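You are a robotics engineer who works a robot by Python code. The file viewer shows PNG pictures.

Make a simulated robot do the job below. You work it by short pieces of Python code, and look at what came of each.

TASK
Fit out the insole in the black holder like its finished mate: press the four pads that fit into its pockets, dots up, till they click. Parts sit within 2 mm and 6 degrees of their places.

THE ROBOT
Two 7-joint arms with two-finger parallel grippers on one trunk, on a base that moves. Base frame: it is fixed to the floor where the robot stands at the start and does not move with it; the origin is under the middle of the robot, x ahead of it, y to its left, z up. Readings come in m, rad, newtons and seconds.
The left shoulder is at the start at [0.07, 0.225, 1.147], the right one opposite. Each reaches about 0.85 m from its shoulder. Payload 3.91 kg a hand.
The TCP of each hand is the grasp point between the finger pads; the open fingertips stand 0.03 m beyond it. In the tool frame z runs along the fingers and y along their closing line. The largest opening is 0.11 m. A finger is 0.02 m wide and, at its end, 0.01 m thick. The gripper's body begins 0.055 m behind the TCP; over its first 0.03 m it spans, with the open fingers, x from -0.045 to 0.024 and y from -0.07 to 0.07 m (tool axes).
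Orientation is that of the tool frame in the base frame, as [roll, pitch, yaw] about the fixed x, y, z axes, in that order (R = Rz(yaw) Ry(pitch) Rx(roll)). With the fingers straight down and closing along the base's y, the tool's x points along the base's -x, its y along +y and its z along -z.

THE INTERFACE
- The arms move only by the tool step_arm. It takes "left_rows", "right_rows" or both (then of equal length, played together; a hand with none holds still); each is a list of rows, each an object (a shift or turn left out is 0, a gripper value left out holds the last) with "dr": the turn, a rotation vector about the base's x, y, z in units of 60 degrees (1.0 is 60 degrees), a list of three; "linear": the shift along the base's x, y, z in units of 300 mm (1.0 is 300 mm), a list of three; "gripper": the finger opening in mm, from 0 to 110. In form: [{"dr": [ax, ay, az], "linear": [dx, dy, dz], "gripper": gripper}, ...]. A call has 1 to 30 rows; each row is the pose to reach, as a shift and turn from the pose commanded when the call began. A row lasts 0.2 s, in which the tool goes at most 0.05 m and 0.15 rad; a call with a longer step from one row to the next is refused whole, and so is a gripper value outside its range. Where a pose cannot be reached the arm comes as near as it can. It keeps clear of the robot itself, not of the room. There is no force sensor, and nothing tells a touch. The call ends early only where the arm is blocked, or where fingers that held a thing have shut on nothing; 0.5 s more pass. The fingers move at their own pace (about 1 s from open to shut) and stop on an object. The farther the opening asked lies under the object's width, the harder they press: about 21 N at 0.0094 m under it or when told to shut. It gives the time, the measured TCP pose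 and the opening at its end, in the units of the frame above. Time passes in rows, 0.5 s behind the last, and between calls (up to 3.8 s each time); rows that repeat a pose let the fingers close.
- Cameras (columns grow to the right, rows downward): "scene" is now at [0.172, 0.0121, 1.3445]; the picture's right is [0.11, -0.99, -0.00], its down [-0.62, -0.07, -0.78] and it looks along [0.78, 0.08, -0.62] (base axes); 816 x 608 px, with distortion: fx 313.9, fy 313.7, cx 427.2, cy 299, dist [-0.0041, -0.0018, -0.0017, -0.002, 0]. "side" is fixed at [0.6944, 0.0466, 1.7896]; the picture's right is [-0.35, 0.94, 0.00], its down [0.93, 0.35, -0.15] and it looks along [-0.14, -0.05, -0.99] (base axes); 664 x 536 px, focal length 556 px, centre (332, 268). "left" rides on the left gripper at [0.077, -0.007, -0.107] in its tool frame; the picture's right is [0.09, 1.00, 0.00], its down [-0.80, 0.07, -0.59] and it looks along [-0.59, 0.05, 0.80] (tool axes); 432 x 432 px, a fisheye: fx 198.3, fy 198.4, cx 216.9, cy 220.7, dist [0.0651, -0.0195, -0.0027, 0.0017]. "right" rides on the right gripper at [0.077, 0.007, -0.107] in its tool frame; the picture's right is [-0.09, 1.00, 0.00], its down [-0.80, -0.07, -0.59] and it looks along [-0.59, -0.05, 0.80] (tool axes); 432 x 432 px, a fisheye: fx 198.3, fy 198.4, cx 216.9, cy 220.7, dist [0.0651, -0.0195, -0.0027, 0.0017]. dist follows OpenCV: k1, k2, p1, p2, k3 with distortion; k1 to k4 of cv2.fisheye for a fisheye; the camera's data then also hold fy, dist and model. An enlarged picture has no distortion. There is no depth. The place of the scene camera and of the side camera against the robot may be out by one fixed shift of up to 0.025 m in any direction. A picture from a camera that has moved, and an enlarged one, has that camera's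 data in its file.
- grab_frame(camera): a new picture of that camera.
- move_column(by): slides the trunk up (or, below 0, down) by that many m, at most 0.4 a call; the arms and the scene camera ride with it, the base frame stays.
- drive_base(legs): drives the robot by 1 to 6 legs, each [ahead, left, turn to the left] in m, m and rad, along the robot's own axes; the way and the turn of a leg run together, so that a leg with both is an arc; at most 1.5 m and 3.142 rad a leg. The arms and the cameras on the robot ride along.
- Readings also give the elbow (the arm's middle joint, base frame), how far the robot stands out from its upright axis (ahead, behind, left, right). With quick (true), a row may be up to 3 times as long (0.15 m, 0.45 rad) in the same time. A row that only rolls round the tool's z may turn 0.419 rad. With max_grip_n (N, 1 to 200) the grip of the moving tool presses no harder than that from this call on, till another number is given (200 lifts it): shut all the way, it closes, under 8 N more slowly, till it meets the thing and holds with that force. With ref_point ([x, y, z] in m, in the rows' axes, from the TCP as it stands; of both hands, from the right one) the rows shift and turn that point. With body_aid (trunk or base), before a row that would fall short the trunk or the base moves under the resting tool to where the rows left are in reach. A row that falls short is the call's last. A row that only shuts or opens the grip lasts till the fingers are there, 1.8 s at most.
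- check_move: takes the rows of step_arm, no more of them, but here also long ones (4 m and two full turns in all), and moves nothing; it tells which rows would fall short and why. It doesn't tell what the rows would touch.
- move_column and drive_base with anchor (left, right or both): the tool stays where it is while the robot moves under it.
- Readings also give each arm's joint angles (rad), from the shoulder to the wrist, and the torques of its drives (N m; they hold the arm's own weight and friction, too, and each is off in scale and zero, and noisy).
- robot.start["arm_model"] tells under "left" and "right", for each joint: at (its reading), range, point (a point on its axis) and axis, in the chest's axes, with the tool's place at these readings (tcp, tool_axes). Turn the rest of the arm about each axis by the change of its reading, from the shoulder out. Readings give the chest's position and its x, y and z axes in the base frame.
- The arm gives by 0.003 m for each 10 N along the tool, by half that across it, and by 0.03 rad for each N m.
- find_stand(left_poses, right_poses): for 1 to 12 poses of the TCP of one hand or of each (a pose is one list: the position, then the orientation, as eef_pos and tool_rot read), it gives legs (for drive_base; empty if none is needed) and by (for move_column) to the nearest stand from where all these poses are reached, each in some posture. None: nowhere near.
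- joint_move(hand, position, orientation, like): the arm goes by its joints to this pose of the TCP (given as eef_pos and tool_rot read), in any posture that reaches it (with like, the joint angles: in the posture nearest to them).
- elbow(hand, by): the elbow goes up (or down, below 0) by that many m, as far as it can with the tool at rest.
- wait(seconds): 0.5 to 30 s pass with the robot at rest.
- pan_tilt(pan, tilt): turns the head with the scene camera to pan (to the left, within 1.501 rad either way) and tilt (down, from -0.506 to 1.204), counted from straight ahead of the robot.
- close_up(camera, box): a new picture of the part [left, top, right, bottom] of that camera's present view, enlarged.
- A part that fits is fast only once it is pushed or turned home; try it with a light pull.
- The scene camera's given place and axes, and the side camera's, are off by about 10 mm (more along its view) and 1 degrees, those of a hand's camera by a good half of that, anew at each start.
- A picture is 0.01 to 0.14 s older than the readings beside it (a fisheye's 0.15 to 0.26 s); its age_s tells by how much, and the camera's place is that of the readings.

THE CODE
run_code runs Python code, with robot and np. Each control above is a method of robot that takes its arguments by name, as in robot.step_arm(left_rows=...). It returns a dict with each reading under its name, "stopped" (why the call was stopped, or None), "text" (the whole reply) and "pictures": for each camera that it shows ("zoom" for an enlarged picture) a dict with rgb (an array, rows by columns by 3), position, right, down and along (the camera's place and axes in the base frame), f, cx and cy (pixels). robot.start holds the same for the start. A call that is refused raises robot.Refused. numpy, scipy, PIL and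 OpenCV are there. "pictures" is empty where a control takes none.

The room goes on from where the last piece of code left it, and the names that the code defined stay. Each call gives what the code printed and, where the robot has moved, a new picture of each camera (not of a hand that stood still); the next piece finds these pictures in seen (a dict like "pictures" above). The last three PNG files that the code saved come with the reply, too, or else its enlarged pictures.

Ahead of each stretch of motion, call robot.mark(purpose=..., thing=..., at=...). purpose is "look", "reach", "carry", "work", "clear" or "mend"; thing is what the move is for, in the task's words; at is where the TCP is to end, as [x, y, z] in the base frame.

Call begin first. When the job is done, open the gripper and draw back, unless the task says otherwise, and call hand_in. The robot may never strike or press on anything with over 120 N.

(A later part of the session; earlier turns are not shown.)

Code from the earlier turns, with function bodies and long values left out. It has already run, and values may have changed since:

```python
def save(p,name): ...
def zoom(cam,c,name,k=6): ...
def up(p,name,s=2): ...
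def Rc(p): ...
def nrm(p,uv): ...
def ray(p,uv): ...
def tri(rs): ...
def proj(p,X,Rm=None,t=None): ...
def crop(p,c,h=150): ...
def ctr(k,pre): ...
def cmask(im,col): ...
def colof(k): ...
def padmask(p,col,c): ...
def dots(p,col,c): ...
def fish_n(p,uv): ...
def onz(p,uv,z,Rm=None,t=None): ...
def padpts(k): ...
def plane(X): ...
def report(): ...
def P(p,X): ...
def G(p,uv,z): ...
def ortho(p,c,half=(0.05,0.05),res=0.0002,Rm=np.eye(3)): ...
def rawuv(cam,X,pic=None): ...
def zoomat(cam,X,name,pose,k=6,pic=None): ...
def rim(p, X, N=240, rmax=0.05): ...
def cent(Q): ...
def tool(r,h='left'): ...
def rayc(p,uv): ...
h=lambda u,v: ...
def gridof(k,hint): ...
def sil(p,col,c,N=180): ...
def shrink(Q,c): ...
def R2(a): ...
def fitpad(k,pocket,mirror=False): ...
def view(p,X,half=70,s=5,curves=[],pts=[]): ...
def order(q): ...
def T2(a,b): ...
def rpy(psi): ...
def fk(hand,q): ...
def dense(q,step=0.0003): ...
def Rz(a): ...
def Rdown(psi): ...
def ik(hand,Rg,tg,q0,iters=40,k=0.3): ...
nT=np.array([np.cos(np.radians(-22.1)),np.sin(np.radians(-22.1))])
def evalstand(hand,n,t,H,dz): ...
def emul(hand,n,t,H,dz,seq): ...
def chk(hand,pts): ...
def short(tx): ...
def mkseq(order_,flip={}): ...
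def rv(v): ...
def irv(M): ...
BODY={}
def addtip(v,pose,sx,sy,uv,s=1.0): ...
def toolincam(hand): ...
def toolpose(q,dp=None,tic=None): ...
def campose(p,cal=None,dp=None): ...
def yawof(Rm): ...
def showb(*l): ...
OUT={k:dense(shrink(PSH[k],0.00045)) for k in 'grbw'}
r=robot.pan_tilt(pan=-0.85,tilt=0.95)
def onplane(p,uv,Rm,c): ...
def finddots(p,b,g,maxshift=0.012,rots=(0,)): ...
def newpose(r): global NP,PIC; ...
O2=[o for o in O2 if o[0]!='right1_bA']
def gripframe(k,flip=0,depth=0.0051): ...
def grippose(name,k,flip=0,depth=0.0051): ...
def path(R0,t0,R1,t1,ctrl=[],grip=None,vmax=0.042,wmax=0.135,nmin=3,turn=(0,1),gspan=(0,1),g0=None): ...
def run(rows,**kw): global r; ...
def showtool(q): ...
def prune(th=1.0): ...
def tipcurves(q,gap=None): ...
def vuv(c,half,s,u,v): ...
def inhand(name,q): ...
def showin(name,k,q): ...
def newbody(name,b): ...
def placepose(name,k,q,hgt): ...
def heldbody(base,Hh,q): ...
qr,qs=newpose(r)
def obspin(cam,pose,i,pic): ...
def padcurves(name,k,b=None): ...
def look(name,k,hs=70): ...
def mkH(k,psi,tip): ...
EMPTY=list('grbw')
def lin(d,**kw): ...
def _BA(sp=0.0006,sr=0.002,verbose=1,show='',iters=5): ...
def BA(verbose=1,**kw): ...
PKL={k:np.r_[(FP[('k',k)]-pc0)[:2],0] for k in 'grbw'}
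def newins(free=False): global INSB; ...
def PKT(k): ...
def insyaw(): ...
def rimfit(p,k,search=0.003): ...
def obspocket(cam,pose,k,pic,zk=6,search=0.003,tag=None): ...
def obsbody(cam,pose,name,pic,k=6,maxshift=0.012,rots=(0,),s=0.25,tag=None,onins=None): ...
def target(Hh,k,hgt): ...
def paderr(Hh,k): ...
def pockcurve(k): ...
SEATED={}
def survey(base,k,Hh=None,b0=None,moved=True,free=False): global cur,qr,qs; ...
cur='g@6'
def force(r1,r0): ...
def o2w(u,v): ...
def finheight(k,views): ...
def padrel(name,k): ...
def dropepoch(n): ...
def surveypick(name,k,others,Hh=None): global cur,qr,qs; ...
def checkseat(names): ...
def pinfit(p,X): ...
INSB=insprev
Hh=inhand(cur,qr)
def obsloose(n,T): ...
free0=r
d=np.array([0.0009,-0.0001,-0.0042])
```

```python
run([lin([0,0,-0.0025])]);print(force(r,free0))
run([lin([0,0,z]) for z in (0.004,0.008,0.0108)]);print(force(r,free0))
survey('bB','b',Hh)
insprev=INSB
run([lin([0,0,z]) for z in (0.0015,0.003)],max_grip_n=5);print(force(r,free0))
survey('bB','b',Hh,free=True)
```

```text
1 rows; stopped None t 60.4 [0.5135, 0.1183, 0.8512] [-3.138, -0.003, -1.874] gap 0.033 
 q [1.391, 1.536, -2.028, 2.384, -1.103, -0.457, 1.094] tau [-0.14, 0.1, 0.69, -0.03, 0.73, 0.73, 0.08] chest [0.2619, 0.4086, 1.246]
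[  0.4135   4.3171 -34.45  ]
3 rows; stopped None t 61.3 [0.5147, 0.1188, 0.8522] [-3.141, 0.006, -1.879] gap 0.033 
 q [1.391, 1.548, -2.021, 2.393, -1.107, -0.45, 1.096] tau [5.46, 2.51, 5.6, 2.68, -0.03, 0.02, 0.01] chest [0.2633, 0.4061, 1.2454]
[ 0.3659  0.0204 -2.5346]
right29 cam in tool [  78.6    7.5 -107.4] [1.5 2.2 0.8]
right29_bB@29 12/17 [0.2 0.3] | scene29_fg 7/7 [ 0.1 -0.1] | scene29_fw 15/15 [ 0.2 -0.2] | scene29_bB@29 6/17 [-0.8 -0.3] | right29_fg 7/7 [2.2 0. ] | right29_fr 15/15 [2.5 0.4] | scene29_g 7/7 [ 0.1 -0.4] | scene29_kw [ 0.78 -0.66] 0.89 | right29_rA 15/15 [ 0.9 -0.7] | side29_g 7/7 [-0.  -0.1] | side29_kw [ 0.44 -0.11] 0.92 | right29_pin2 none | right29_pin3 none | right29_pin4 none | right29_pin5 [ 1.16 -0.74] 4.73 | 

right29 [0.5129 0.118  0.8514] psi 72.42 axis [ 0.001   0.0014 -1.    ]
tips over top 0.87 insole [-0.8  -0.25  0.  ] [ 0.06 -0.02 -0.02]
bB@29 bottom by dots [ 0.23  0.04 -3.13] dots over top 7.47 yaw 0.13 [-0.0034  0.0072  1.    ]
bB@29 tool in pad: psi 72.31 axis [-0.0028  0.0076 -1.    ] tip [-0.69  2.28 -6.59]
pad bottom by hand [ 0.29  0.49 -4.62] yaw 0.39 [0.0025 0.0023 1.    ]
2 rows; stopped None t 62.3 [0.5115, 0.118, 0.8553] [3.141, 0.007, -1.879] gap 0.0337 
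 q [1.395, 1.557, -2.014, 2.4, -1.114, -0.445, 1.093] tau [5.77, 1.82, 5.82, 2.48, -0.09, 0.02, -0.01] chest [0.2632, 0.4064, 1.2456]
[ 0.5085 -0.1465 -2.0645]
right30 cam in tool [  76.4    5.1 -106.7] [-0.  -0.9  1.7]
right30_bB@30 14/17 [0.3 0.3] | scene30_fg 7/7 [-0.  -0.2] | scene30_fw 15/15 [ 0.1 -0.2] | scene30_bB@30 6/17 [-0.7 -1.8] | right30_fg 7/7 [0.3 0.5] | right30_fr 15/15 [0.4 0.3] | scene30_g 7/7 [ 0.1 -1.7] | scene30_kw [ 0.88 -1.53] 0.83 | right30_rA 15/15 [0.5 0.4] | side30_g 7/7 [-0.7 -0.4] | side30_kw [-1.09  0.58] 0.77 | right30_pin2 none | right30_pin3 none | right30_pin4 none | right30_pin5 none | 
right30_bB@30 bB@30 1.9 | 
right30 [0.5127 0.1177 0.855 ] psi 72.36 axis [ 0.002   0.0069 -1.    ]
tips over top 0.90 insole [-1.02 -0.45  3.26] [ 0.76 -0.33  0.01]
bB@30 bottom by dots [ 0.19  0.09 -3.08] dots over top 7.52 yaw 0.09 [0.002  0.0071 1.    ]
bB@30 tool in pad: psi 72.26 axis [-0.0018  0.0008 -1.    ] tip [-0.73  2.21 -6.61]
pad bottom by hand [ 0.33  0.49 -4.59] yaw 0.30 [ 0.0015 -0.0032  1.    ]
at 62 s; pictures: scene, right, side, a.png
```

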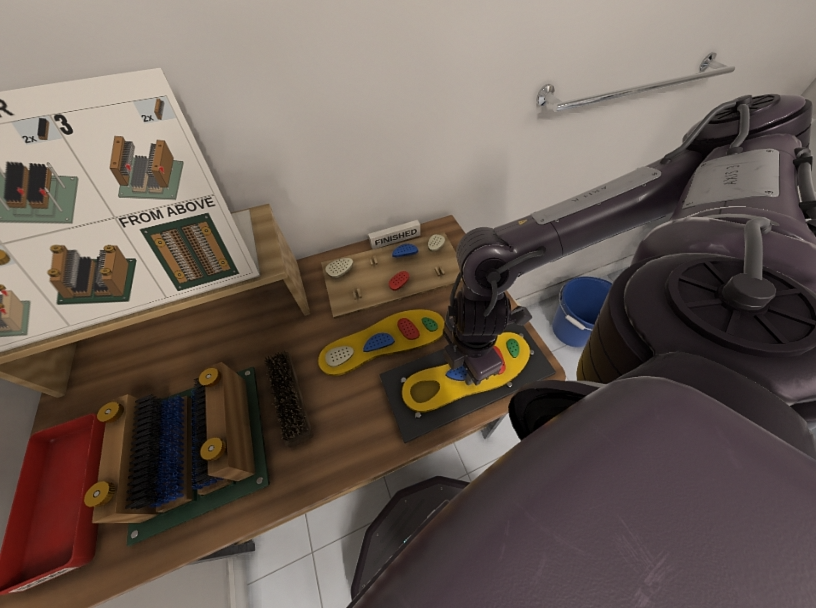

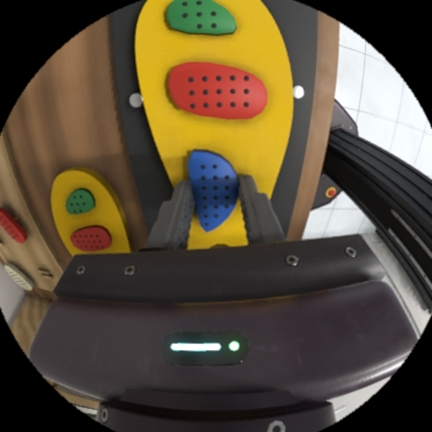

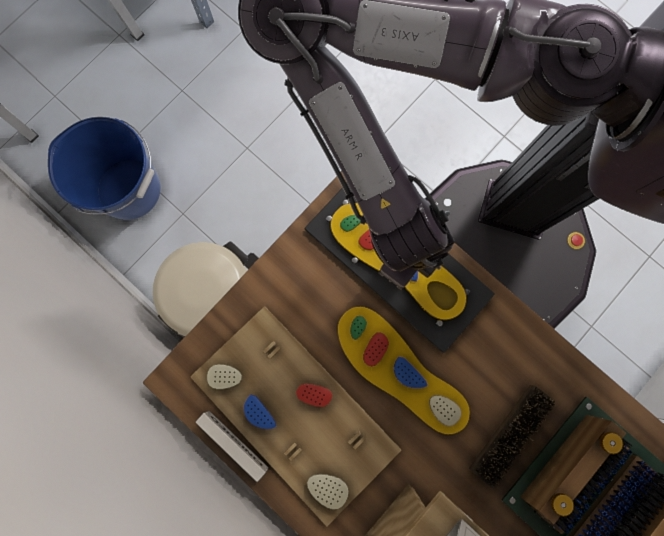

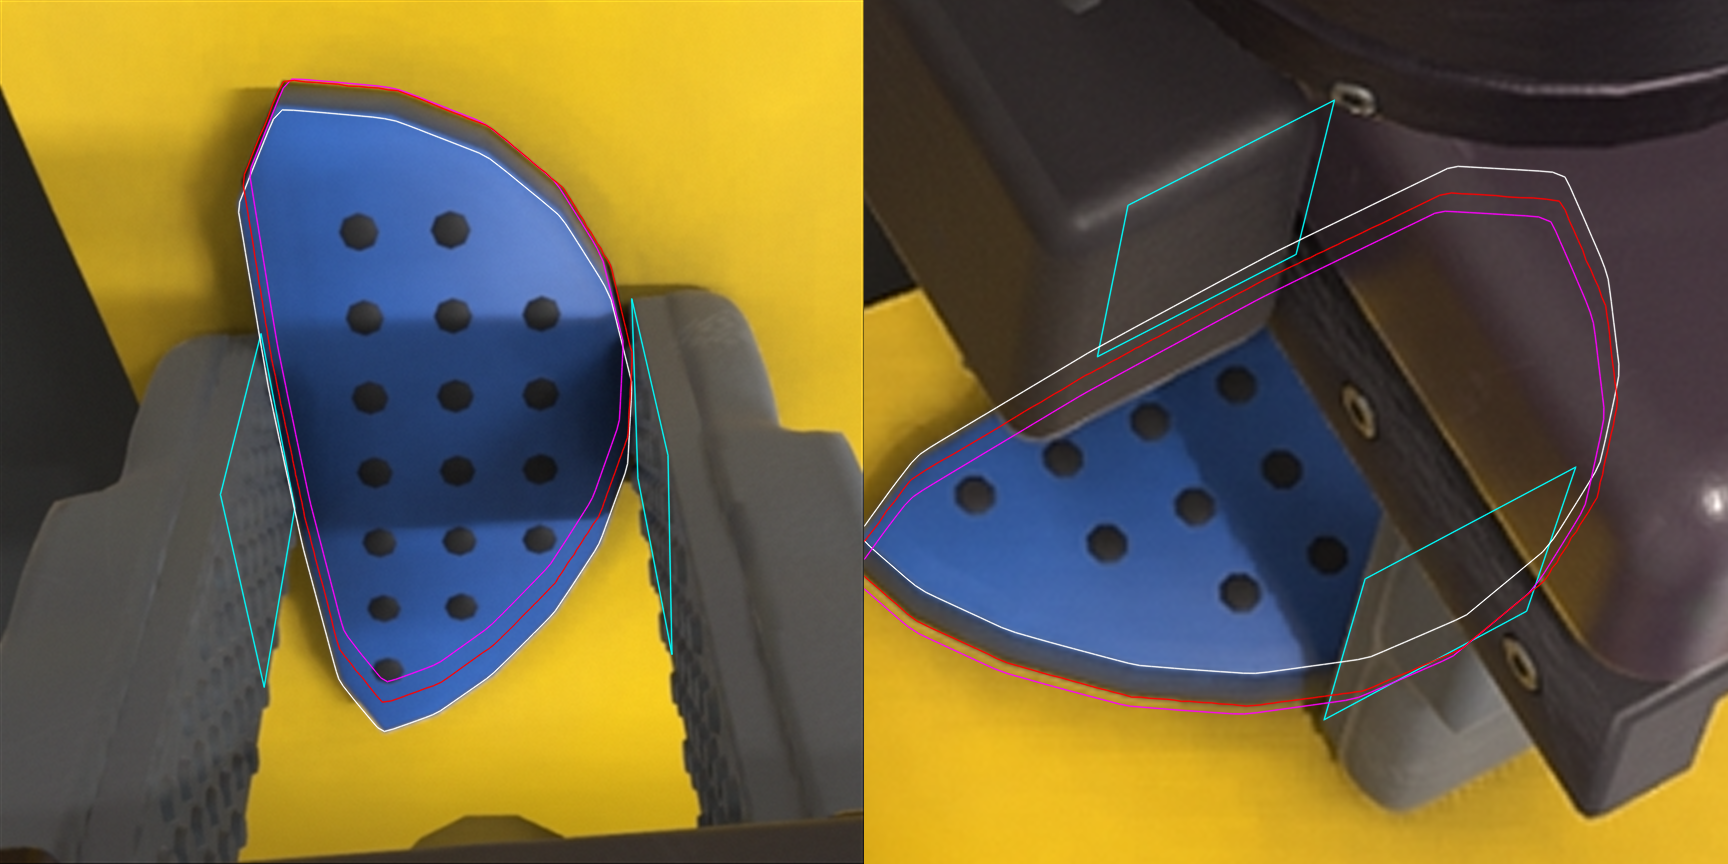

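```python
R0,t0=toolpose(qr);bl=BODY['bB@29'].copy()
dropepoch(30);INSB=insprev
robot.mark(purpose='clear',thing='blue pad',at=[float(v) for v in t0+[0,0,0.009]])
run([lin([0,0,-0.0032]),lin([0,0,-0.0032],gripper=39),lin([0,0,0.003]),lin([0,0,0.009])],max_grip_n=200)
survey('bB','b',b0=bl)
```

```text
4 rows; stopped None t 64.2 [0.5113, 0.1181, 0.8644] [-3.139, 0.006, -1.88] gap 0.0397 
 q [1.405, 1.573, -1.99, 2.424, -1.152, -0.433, 1.117] tau [4.69, 1.83, 5.35, 2.23, -0.02, -0.12, -0.03] chest [0.2629, 0.4063, 1.2456]
right31 cam in tool [  77.4    5.  -107.3] [ 0.7  0.2 -0.2]
right31_bB@31 17/17 [ 1.3 -0.1] | scene31_fg 7/7 [-0. -0.] | scene31_fw 15/15 [-0. -0.] | scene31_bB@31 9/17 [-0.3 -0.1] | right31_fg 7/7 [2.2 0.8] | right31_fr 15/15 [2.3 1.3] | scene31_g 7/7 [ 0.3 -0.4] | scene31_kw [-0.53 -0.13] 0.81 | right31_rA 15/15 [ 1.4 -0.6] | side31_g 7/7 [ 0.2 -0.4] | side31_rA 4/15 [ 0.1 -0.3] | side31_kw [-0.45 -0.14] 0.86 | right31_pin2 none | right31_pin3 none | right31_pin4 none | right31_pin5 [ 1.68 -0.35] 4.75 | 

right31 [0.5117 0.1175 0.8637] psi 72.28 axis [ 0.0032  0.0043 -1.    ]
tips over top 13.15 insole [-0.87 -0.53 -0.03] [ 0.01 -0.    0.19]
bB@31 bottom by dots [ 0.24  0.12 -3.26] dots over top 7.34 yaw 0.14 [-0.0015  0.0074  1.    ]
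bB@31 tool in pad: psi 71.95 axis [ 0.0016  0.0115 -0.9999] tip [-1.31  3.08  5.82]
at 64 s; pictures: scene, right, side, a.png
```

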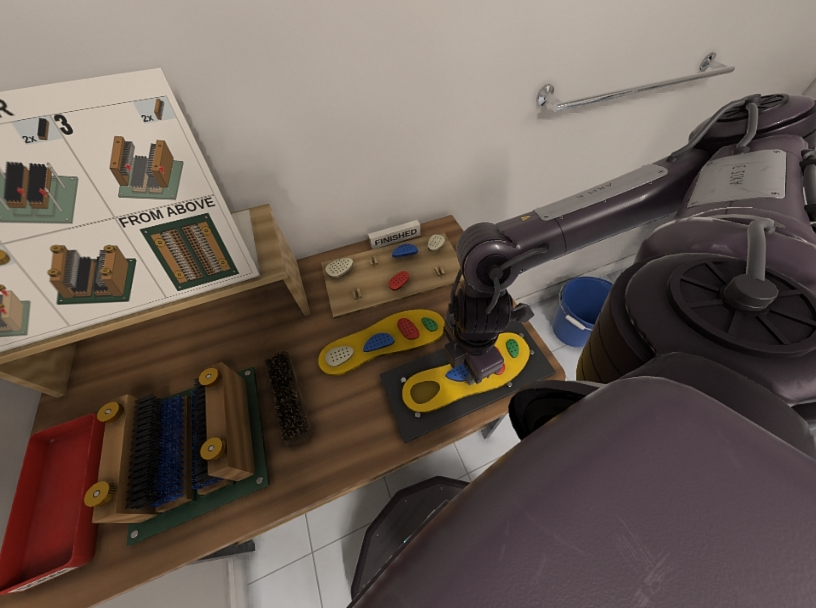

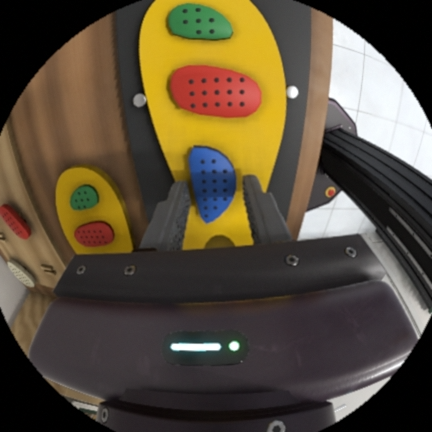

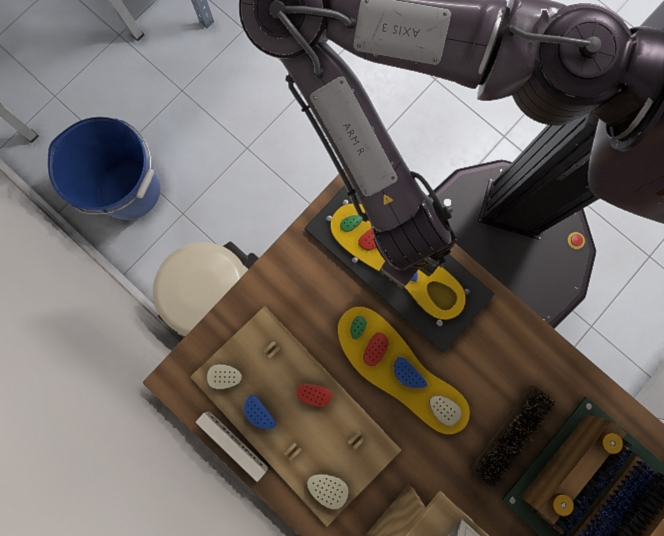

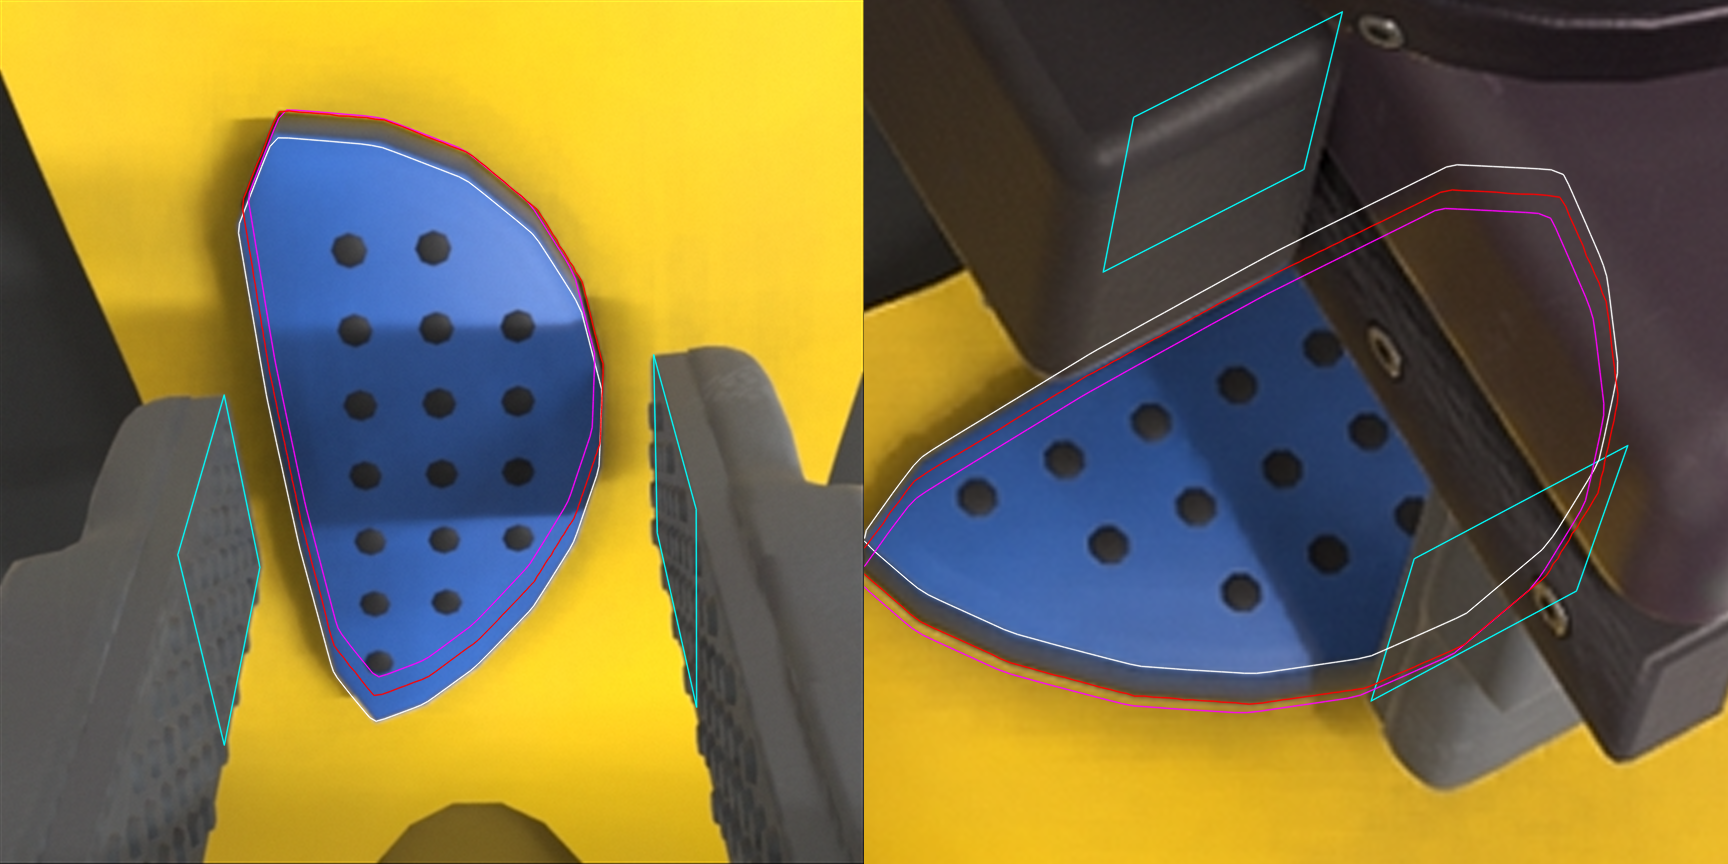

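```python
Ri=rv(BODY[INSB][3:]);SEATED['bB']=(Ri.T@rv(BODY[cur][3:]),(BODY[cur][:3]-BODY[INSB][:3])@Ri);EMPTY.remove('b');redT=SEATED.pop('rA')
R0,t0=toolpose(qr);tp=PKT('r')+[0,0,0.03+0.0057]
robot.mark(purpose='mend',thing='red pad',at=[float(v) for v in tp])
d=tp-t0;hh=d*[1,1,0]
rows=[lin(hh*0.1+[0,0,0.004],gripper=0),lin(hh*0.35+[0,0,0.008]),lin(hh*0.65+[0,0,0.008]),lin(hh*0.9+[0,0,0.006]),lin(hh+[0,0,0.003]),lin(d+[0,0,0.005])]
run(rows,max_grip_n=12);free0=r
qr,qs=newpose(r);R0,t0=toolpose(qr);print((t0-tp)*1000)
run([lin([0,0,-z]) for z in (0.003,0.006,0.009,0.012,0.015,0.016)]);print(force(r,free0))
survey('rA','r',b0=np.r_[PKT('r')+[0,0,0.0052],BODY[INSB][3:]])
```

```text
6 rows; stopped None t 65.9 [0.4859, 0.0537, 0.8622] [-3.14, 0.007, -1.879] gap 0.0085 
 q [1.482, 1.902, -2.075, 2.391, -1.114, -0.394, 0.742] tau [1.51, 1.52, 5.78, 2.35, -0.15, 0.07, 0.01] chest [0.2633, 0.4057, 1.2456]
right32 cam in tool [  77.5    7.6 -108.1] [-0.3 -1.7 -2.6]
[-0.0291 -0.8615  6.8554]
6 rows; stopped None t 67.5 [0.4856, 0.0562, 0.8558] [-3.131, 0.001, -1.878] gap 0.0 
 q [1.464, 1.878, -2.094, 2.372, -1.073, -0.415, 0.735] tau [-2.1, -0.25, -0.25, -0.63, 0.35, 0.44, 0.01] chest [0.2606, 0.4069, 1.2479]
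[  1.3688   2.5963 -34.642 ]
right33 cam in tool [  77.9    7.  -107.4] [-1.8  0.4 -1.6]
right33_rA@33 4/15 [-0.5 -0.2] | scene33_fg 7/7 [-0. -0.] | scene33_fw 15/15 [ 0.1 -0. ] | scene33_rA@33 5/15 [-0.2 -0.1] | scene33_bB 17/17 [-0.   0.1] | scene33_kw [-0.02  0.03] 0.89 | right33_g 7/7 [-0.5  0.3] | side33_g 5/7 [-0.   0.1] | side33_bB 17/17 [0.1 0.1] | side33_kw [-0.02  0.02] 0.93 | right33_pin0 [-0.44  0.36] 4.7 | right33_pin1 none | right33_pin2 none | right33_pin3 none | right33_pin4 none | right33_pin5 [-0.86  0.27] 4.78 | 
scene33_rA@33 rA@33 3.6 | 
right33 [0.4853 0.0553 0.8563] psi 72.40 axis [ 0.0095 -0.0012 -1.    ]
tips over top 5.88 insole [-0.87 -0.46 -0.03] [ 0.04 -0.01  0.18]
rA@33 bottom by dots [-0.02  0.14 -3.74] dots over top 4.86 yaw 0.85 [ 0.0062 -0.0051  1.    ]
rA@33 tool in pad: psi 71.36 axis [ 0.0154 -0.0073 -0.9999] tip [0.39 0.63 1.02]
at 68 s; pictures: scene, right, side, a.png
```

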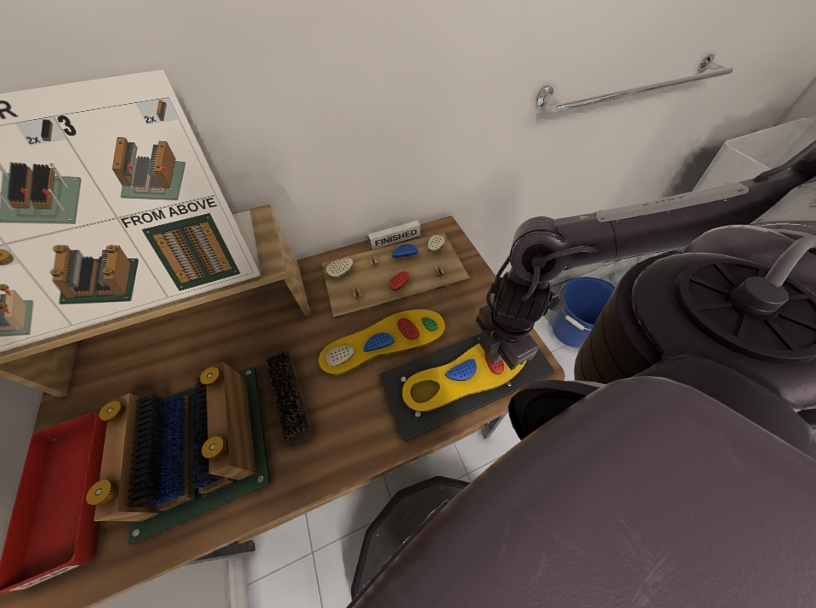

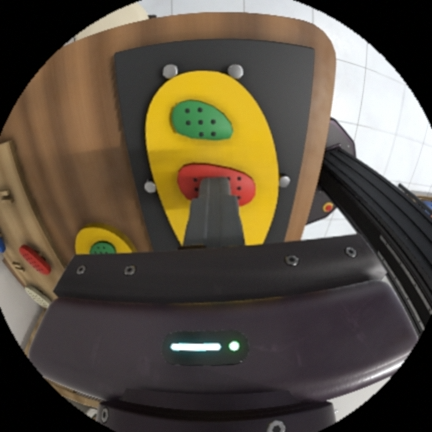

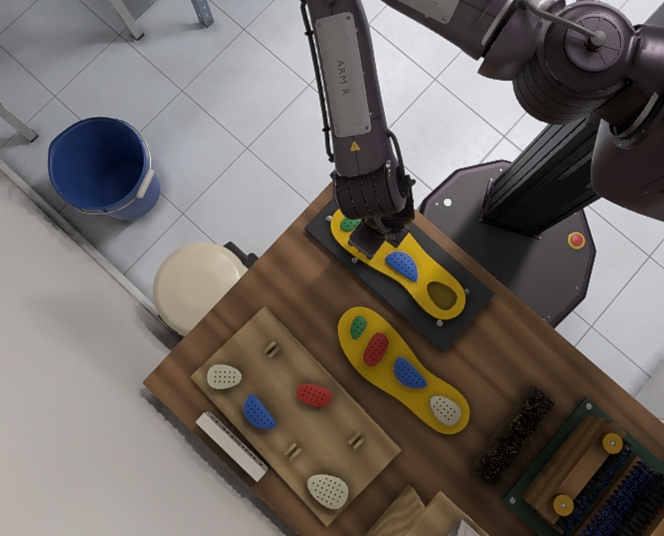

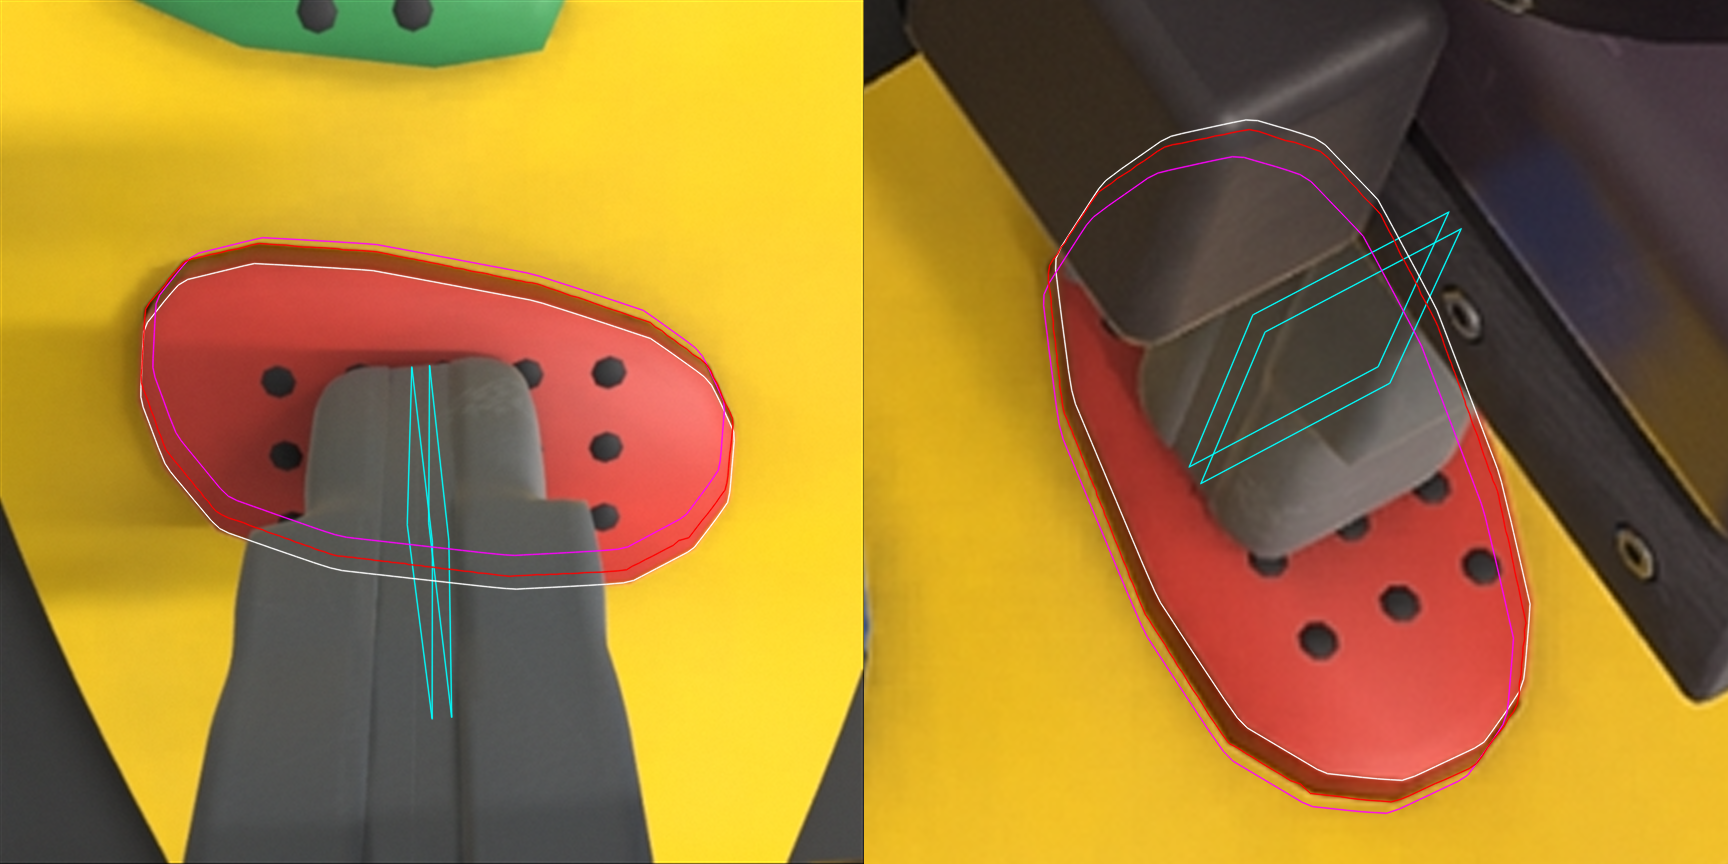

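```python
O2[:]=[o for o in O2 if o[2]!='rA@33'];del BODY['rA@33']
SEATED['rA']=(Rz(0.7),PKL['r']+[0,0,0.0052])
p1=dict(PIC['scene'],cam='scene',pose=qs);o,dd=rayc(p1,(545,98));print('rail end',o+dd*(0.9-o[:2]@nT)/(dd[:2]@nT))
R0,t0=toolpose('right32');t0=t0-[0,0,0.016]
for flip in (180,0):
    Rg,tg,w=grippose('wS','w',flip,0.0036);Rp,tpp,_=gripframe('w',flip,0.0036);tpp=tpp+PKT('w')+[0,0,0.005]
    a=path(R0,t0,Rg,tg,ctrl=[t0+[0,0,0.09],tg+[0,0,0.08]],vmax=0.08,wmax=0.4)
    b=path(Rg,tg,Rp,tpp,ctrl=[tg+[0,0,0.09],tpp+[0,0,0.08]],vmax=0.08,wmax=0.3)
    b=[{'linear':list(np.array(x['linear'])+(tg-t0)/0.3),'dr':list(irv(rv(np.array(x['dr'])*np.pi/3)@Rg@R0.T)*3/np.pi)} for x in b]
    print(flip,tg,w,len(a),len(b),robot.check_move(right_rows=a+b)['text'])
```

```text
rail end [ 0.7804 -0.4704  1.0698]
180 [ 0.8027 -0.1119  0.8509] 0.040447719594127796 8 11 every row is in reach
0 [ 0.8027 -0.1119  0.8509] 0.040447719594127796 9 11 every row is in reach
at 68 s; pictures: scene, side
```

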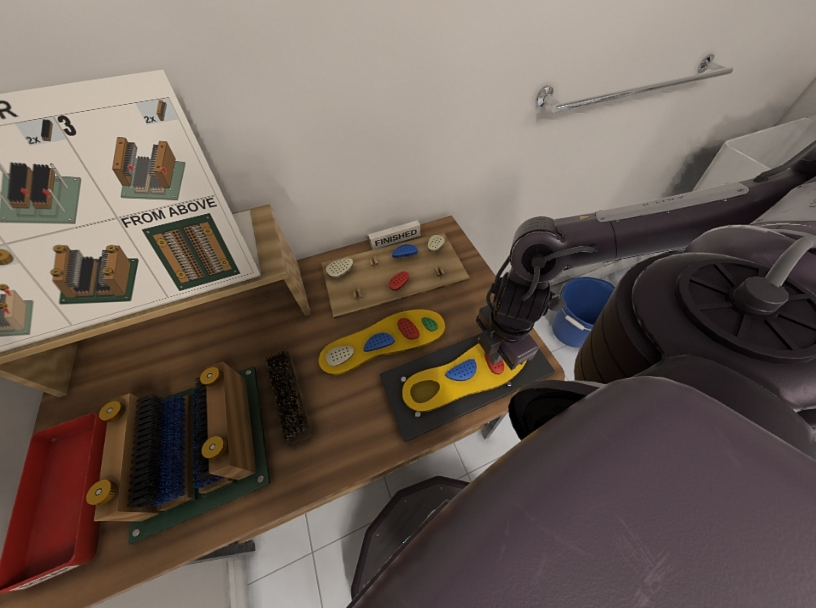

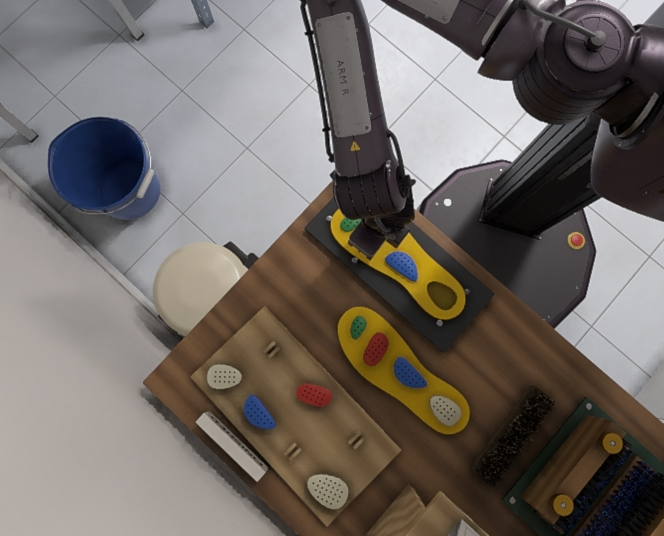

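```python
redT=SEATED.pop('rA')
robot.mark(purpose='clear',thing='red pad',at=[float(v) for v in t0+[0,0,0.03]])
run([lin([0,0,0.006]),lin([0,0,0.013]),lin([0,0,0.022],gripper=54),lin([0,0,0.03])],max_grip_n=200)
survey('rA','r',b0=np.r_[PKT('r')+[0,0,0.0052],BODY[INSB][3:]])
checkseat(['g','bB'])
```

```text
4 rows; stopped None t 69.0 [0.4843, 0.0556, 0.874] [-3.141, 0.003, -1.881] gap 0.0536 
 q [1.496, 1.922, -2.028, 2.421, -1.18, -0.368, 0.777] tau [1.81, 0.56, 6.04, 2.42, -0.17, 0.05, 0.03] chest [0.2622, 0.4064, 1.2461]
right34 cam in tool [  77.4    5.  -108.8] [-2.1 -1.7 -0.6]
right34_rA@34 15/15 [ 0.7 -0. ] | scene34_fg 7/7 [-0.   0.1] | scene34_fw 15/15 [0.  0.1] | scene34_rA@34 14/15 [-0.1  0. ] | right34_fg 7/7 [1.  0.2] | scene34_bB 17/17 [-0.   0.1] | scene34_kw [-0.03  0.03] 0.89 | right34_g 7/7 [0.6 0. ] | right34_bB 11/17 [0.8 0. ] | side34_g 4/7 [-0. -0.] | side34_bB 17/17 [0.1 0. ] | side34_kw [-0.01 -0.05] 0.93 | right34_pin0 [ 0.53 -0.12] 4.72 | right34_pin1 [ 0.58 -0.02] 4.66 | right34_pin2 none | right34_pin3 none | right34_pin4 none | right34_pin5 [ 0.63 -0.02] 4.82 | 

right34 [0.4851 0.0552 0.8754] psi 72.35 axis [-0.0007  0.0044 -1.    ]
tips over top 25.06 insole [-0.88 -0.46 -0.03] [0.07 0.01 0.18]
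rA@34 bottom by dots [-0.02 -0.16 -3.54] dots over top 5.05 yaw 0.55 [0.0076 0.0215 0.9997]
rA@34 tool in pad: psi 71.62 axis [ 0.0074  0.0245 -0.9997] tip [-0.1   0.   20.01]
scene34_kw [-0.02 -0.01] 0.88 | scene34_bB@s34 17/17 [-0.  0.] | side34_kw [-0.   -0.05] 0.93 | side34_g@s34 4/7 [-0. -0.] | side34_bB@s34 17/17 [0.1 0. ] | 

insole [-0.88 -0.46 -0.03] [0.07 0.01 0.18]
g@s34 bottom by dots [-0.42 -0.19 -4.98] dots over top 3.62 yaw -0.09 [0.0065 0.0111 0.9999]
bB@s34 bottom by dots [ 0.25  0.22 -3.33] dots over top 7.27 yaw 0.18 [0.0003 0.0004 1.    ]
at 69 s; pictures: scene, right, side, a.png
```

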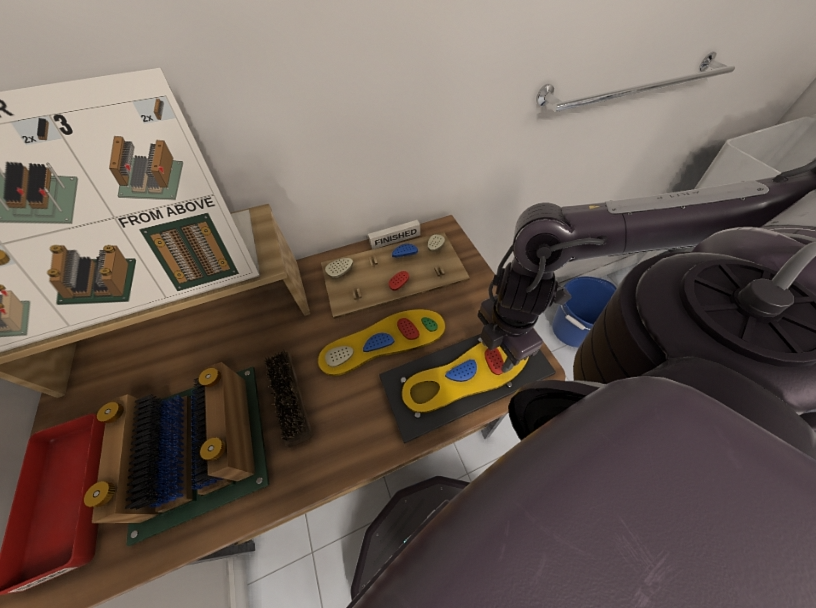

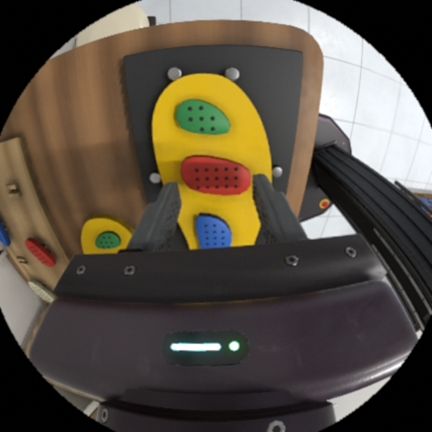

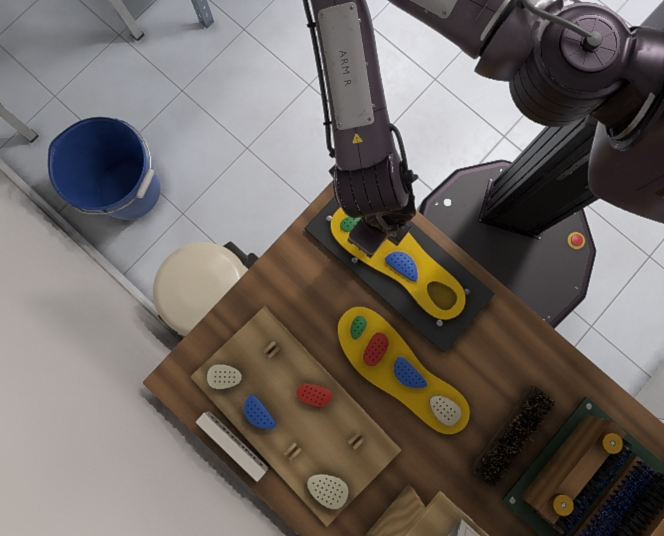

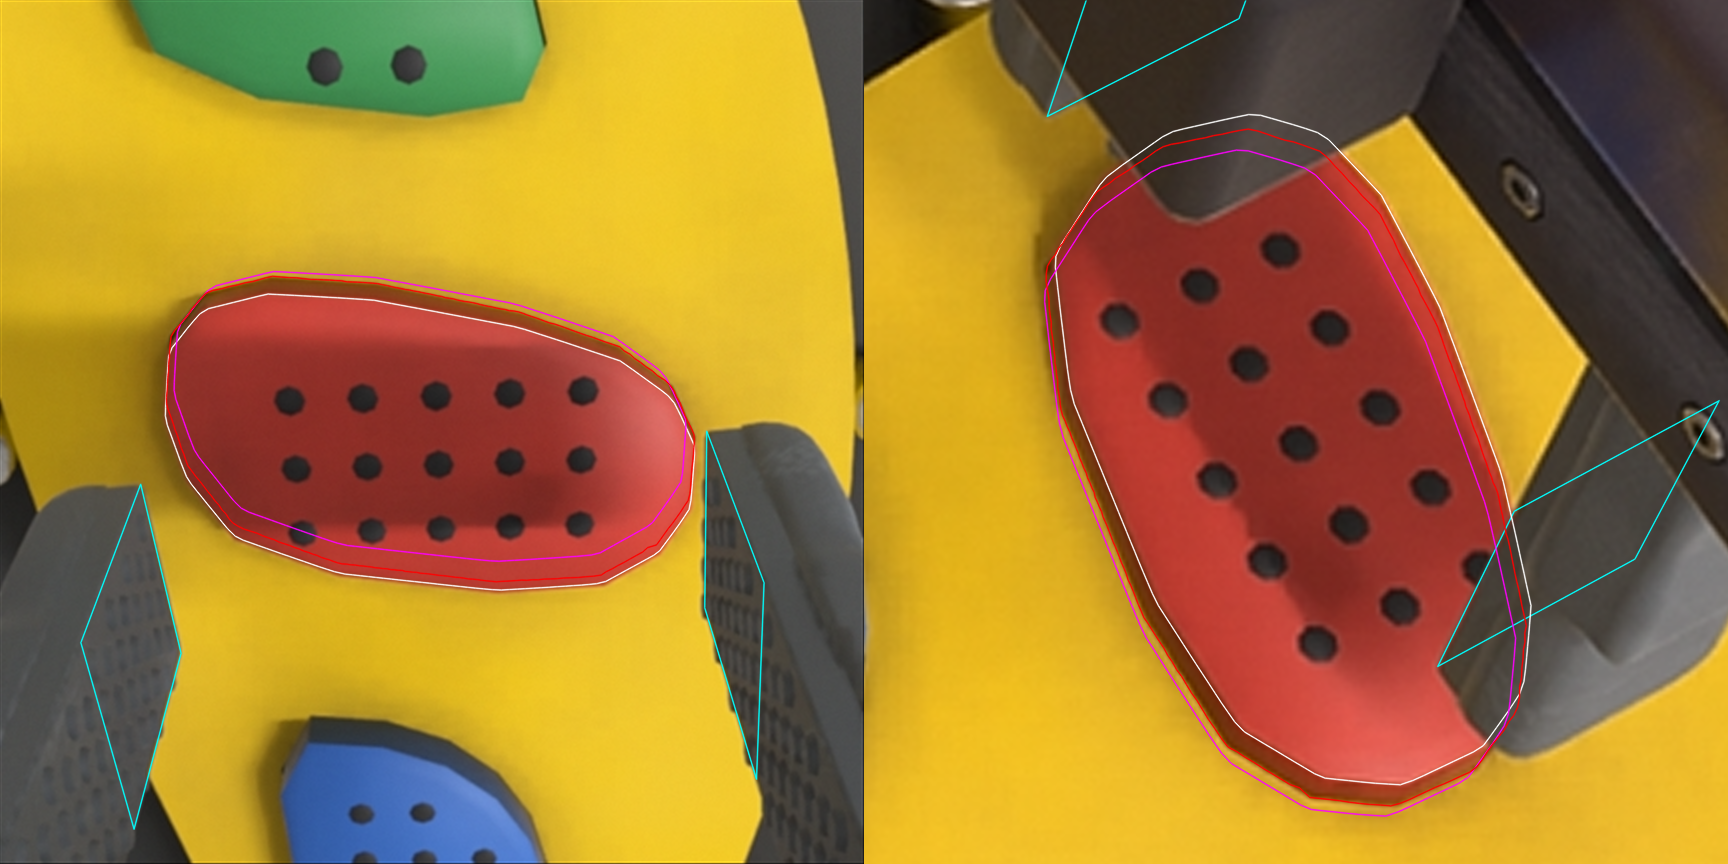

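```python
O2[:]=[o for o in O2 if o[2]!='g@s34'];del BODY['g@s34']
for psi in range(48,76,4):
    q=OUT['r']@R2(np.radians(psi));m=np.abs(q[:,0])<0.01;qq=q[m];u=qq[qq[:,1]>qq[:,1].max()-0.0002,0];l=qq[qq[:,1]<qq[:,1].min()+0.0002,0]
    print(psi,'%.1f mid %.2f u[%3d %3d] l[%3d %3d]'%(np.ptp(qq[:,1])*1000,(qq[:,1].max()+qq[:,1].min())*500,u.min()*1000,u.max()*1000,l.min()*1000,l.max()*1000))
```

```text
48 61.1 mid 0.21 u[ -3  -1] l[ -3  -1]
52 61.0 mid 0.39 u[ -1   0] l[ -5  -1]
56 60.5 mid 0.56 u[  0   2] l[ -7   0]
60 60.2 mid 0.52 u[  1   4] l[ -5   0]
64 59.8 mid 0.46 u[  2   6] l[ -5  -2]
68 59.1 mid 0.41 u[  0   8] l[ -6  -4]
72 58.5 mid 0.56 u[  2   5] l[ -8  -5]
at 69 s; pictures: none, as the robot has not moved
```

```python
R0,t0=toolpose(qr);b=BODY[cur];R1=Rdown(52+0.7);t1=np.r_[b[:2],PKT('r')[2]+0.03+0.0026]+Rz(52.7)@[-0.001,0.0004,0]
robot.mark(purpose='work',thing='red pad',at=[float(v) for v in t1])
run(path(R0,t0,R1,t1,grip=68,vmax=0.008))
survey('rA','r');print((t1-toolpose(qr)[1])*1000)
```

```text
5 rows; stopped None t 70.3 [0.4843, 0.0542, 0.8538] [-3.139, -0.001, -2.226] gap 0.0677 
 q [1.461, 1.874, -2.094, 2.372, -1.077, -0.415, 1.087] tau [1.89, 1.2, 6.01, 2.17, -0.19, -0.04, 0.03] chest [0.2623, 0.4064, 1.2462]
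right35 cam in tool [  77.9    5.1 -107.8] [-0.5 -3.1 -0. ]
right35_rA@35 15/15 [ 0.6 -0.4] | scene35_fg 7/7 [0.1 0. ] | scene35_fw 15/15 [0.1 0. ] | scene35_rA@35 8/15 [ 0.  -0.2] | scene35_bB 17/17 [ 0.1 -0.1] | scene35_kw [ 0.06 -0.03] 0.89 | right35_g 7/7 [ 0.  -0.7] | side35_bB 17/17 [0. 0.] | side35_kw [-0.01 -0.05] 0.93 | right35_pin0 [-0.41 -0.98] 4.76 | right35_pin1 [-0.42 -0.57] 4.64 | right35_pin2 none | right35_pin3 none | right35_pin4 none | right35_pin5 none | 

right35 [0.4851 0.0538 0.8535] psi 52.95 axis [ 0.0042 -0.0016 -1.    ]
tips over top 3.09 insole [-0.88 -0.47  0.  ] [0.02 0.   0.17]
rA@35 bottom by dots [ 0.05 -0.01 -3.39] dots over top 5.21 yaw 0.61 [ 0.0014 -0.0006  1.    ]
rA@35 tool in pad: psi 52.17 axis [ 0.0057 -0.0026 -1.    ] tip [ 0.74 -0.74 -2.12]
[-1.0248  0.4718 -0.5498]
at 70 s; pictures: scene, right, side, a.png
```

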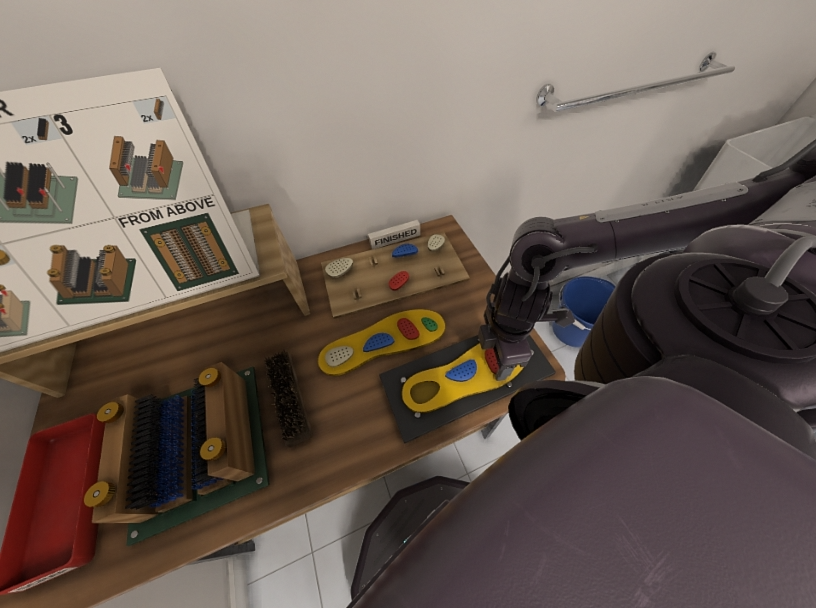

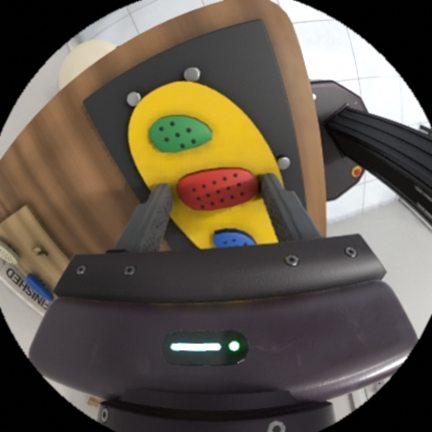

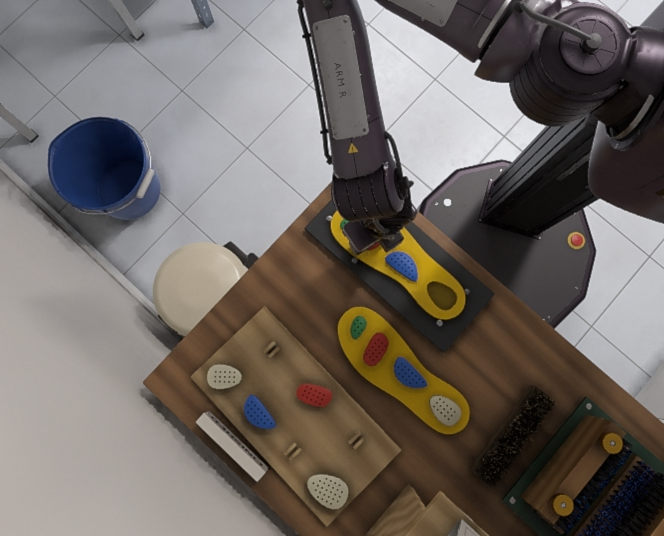

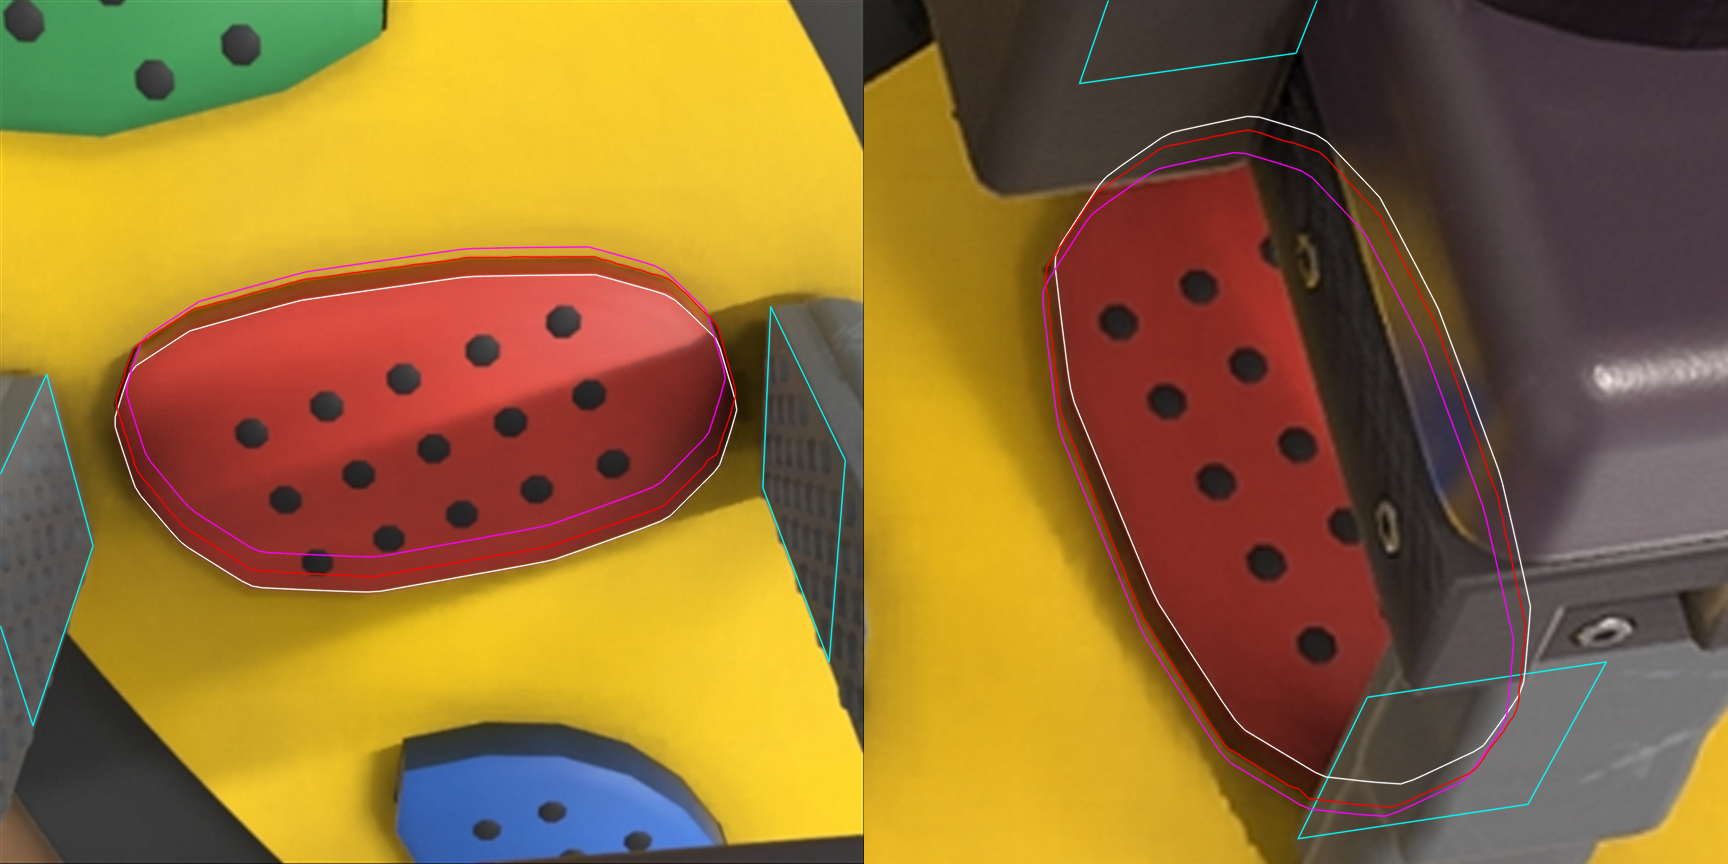

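```python
d=np.array([-0.0008,0.0005,-0.0015]);insprev=INSB;rb=BODY[cur].copy()
run([lin(d),lin(d,gripper=0),lin(d+[0,0,0.001]),lin(d+[0,0,0.0022])],max_grip_n=4)
survey('rA','r',b0=rb+[0,0,0.0015,0,0,0],free=True)
```

```text
4 rows; stopped None t 72.2 [0.4845, 0.0548, 0.8533] [-3.135, -0.002, -2.224] gap 0.0603 
 q [1.456, 1.876, -2.094, 2.377, -1.073, -0.424, 1.087] tau [2.78, 1.56, 5.99, 2.35, -0.14, 0.09, 0.05] chest [0.2622, 0.4064, 1.2461]
right36 cam in tool [  78.5    8.4 -107.3] [1.6 0.2 0.9]
right36_rA@36 15/15 [-1.   0.7] | scene36_fg 7/7 [-0.1 -0. ] | scene36_fw 15/15 [-0.  0.] | scene36_rA@36 8/15 [-0.3  0.9] | scene36_bB 17/17 [0.1 0.4] | scene36_kw [0.21 0.52] 0.85 | right36_g 7/7 [-0.5  0.7] | side36_bB 17/17 [-0.   0.8] | side36_kw [0.21 0.57] 0.87 | right36_pin0 [-0.58 -0.5 ] 4.76 | right36_pin1 [-0.87 -0.4 ] 4.62 | right36_pin2 none | right36_pin3 none | right36_pin4 none | right36_pin5 none | 

right36 [0.4834 0.0547 0.8525] psi 52.48 axis [ 0.0072 -0.0056 -1.    ]
tips over top 0.94 insole [-0.9   0.26  0.78] [-0.23  0.27  0.01]
rA@36 bottom by dots [ 0.03 -0.06 -3.46] dots over top 5.14 yaw 0.66 [-0.001  0.001  1.   ]
rA@36 tool in pad: psi 51.81 axis [ 0.0109 -0.0007 -0.9999] tip [-0.45 -1.44 -4.21]
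at 72 s; pictures: scene, right, side, a.png
```

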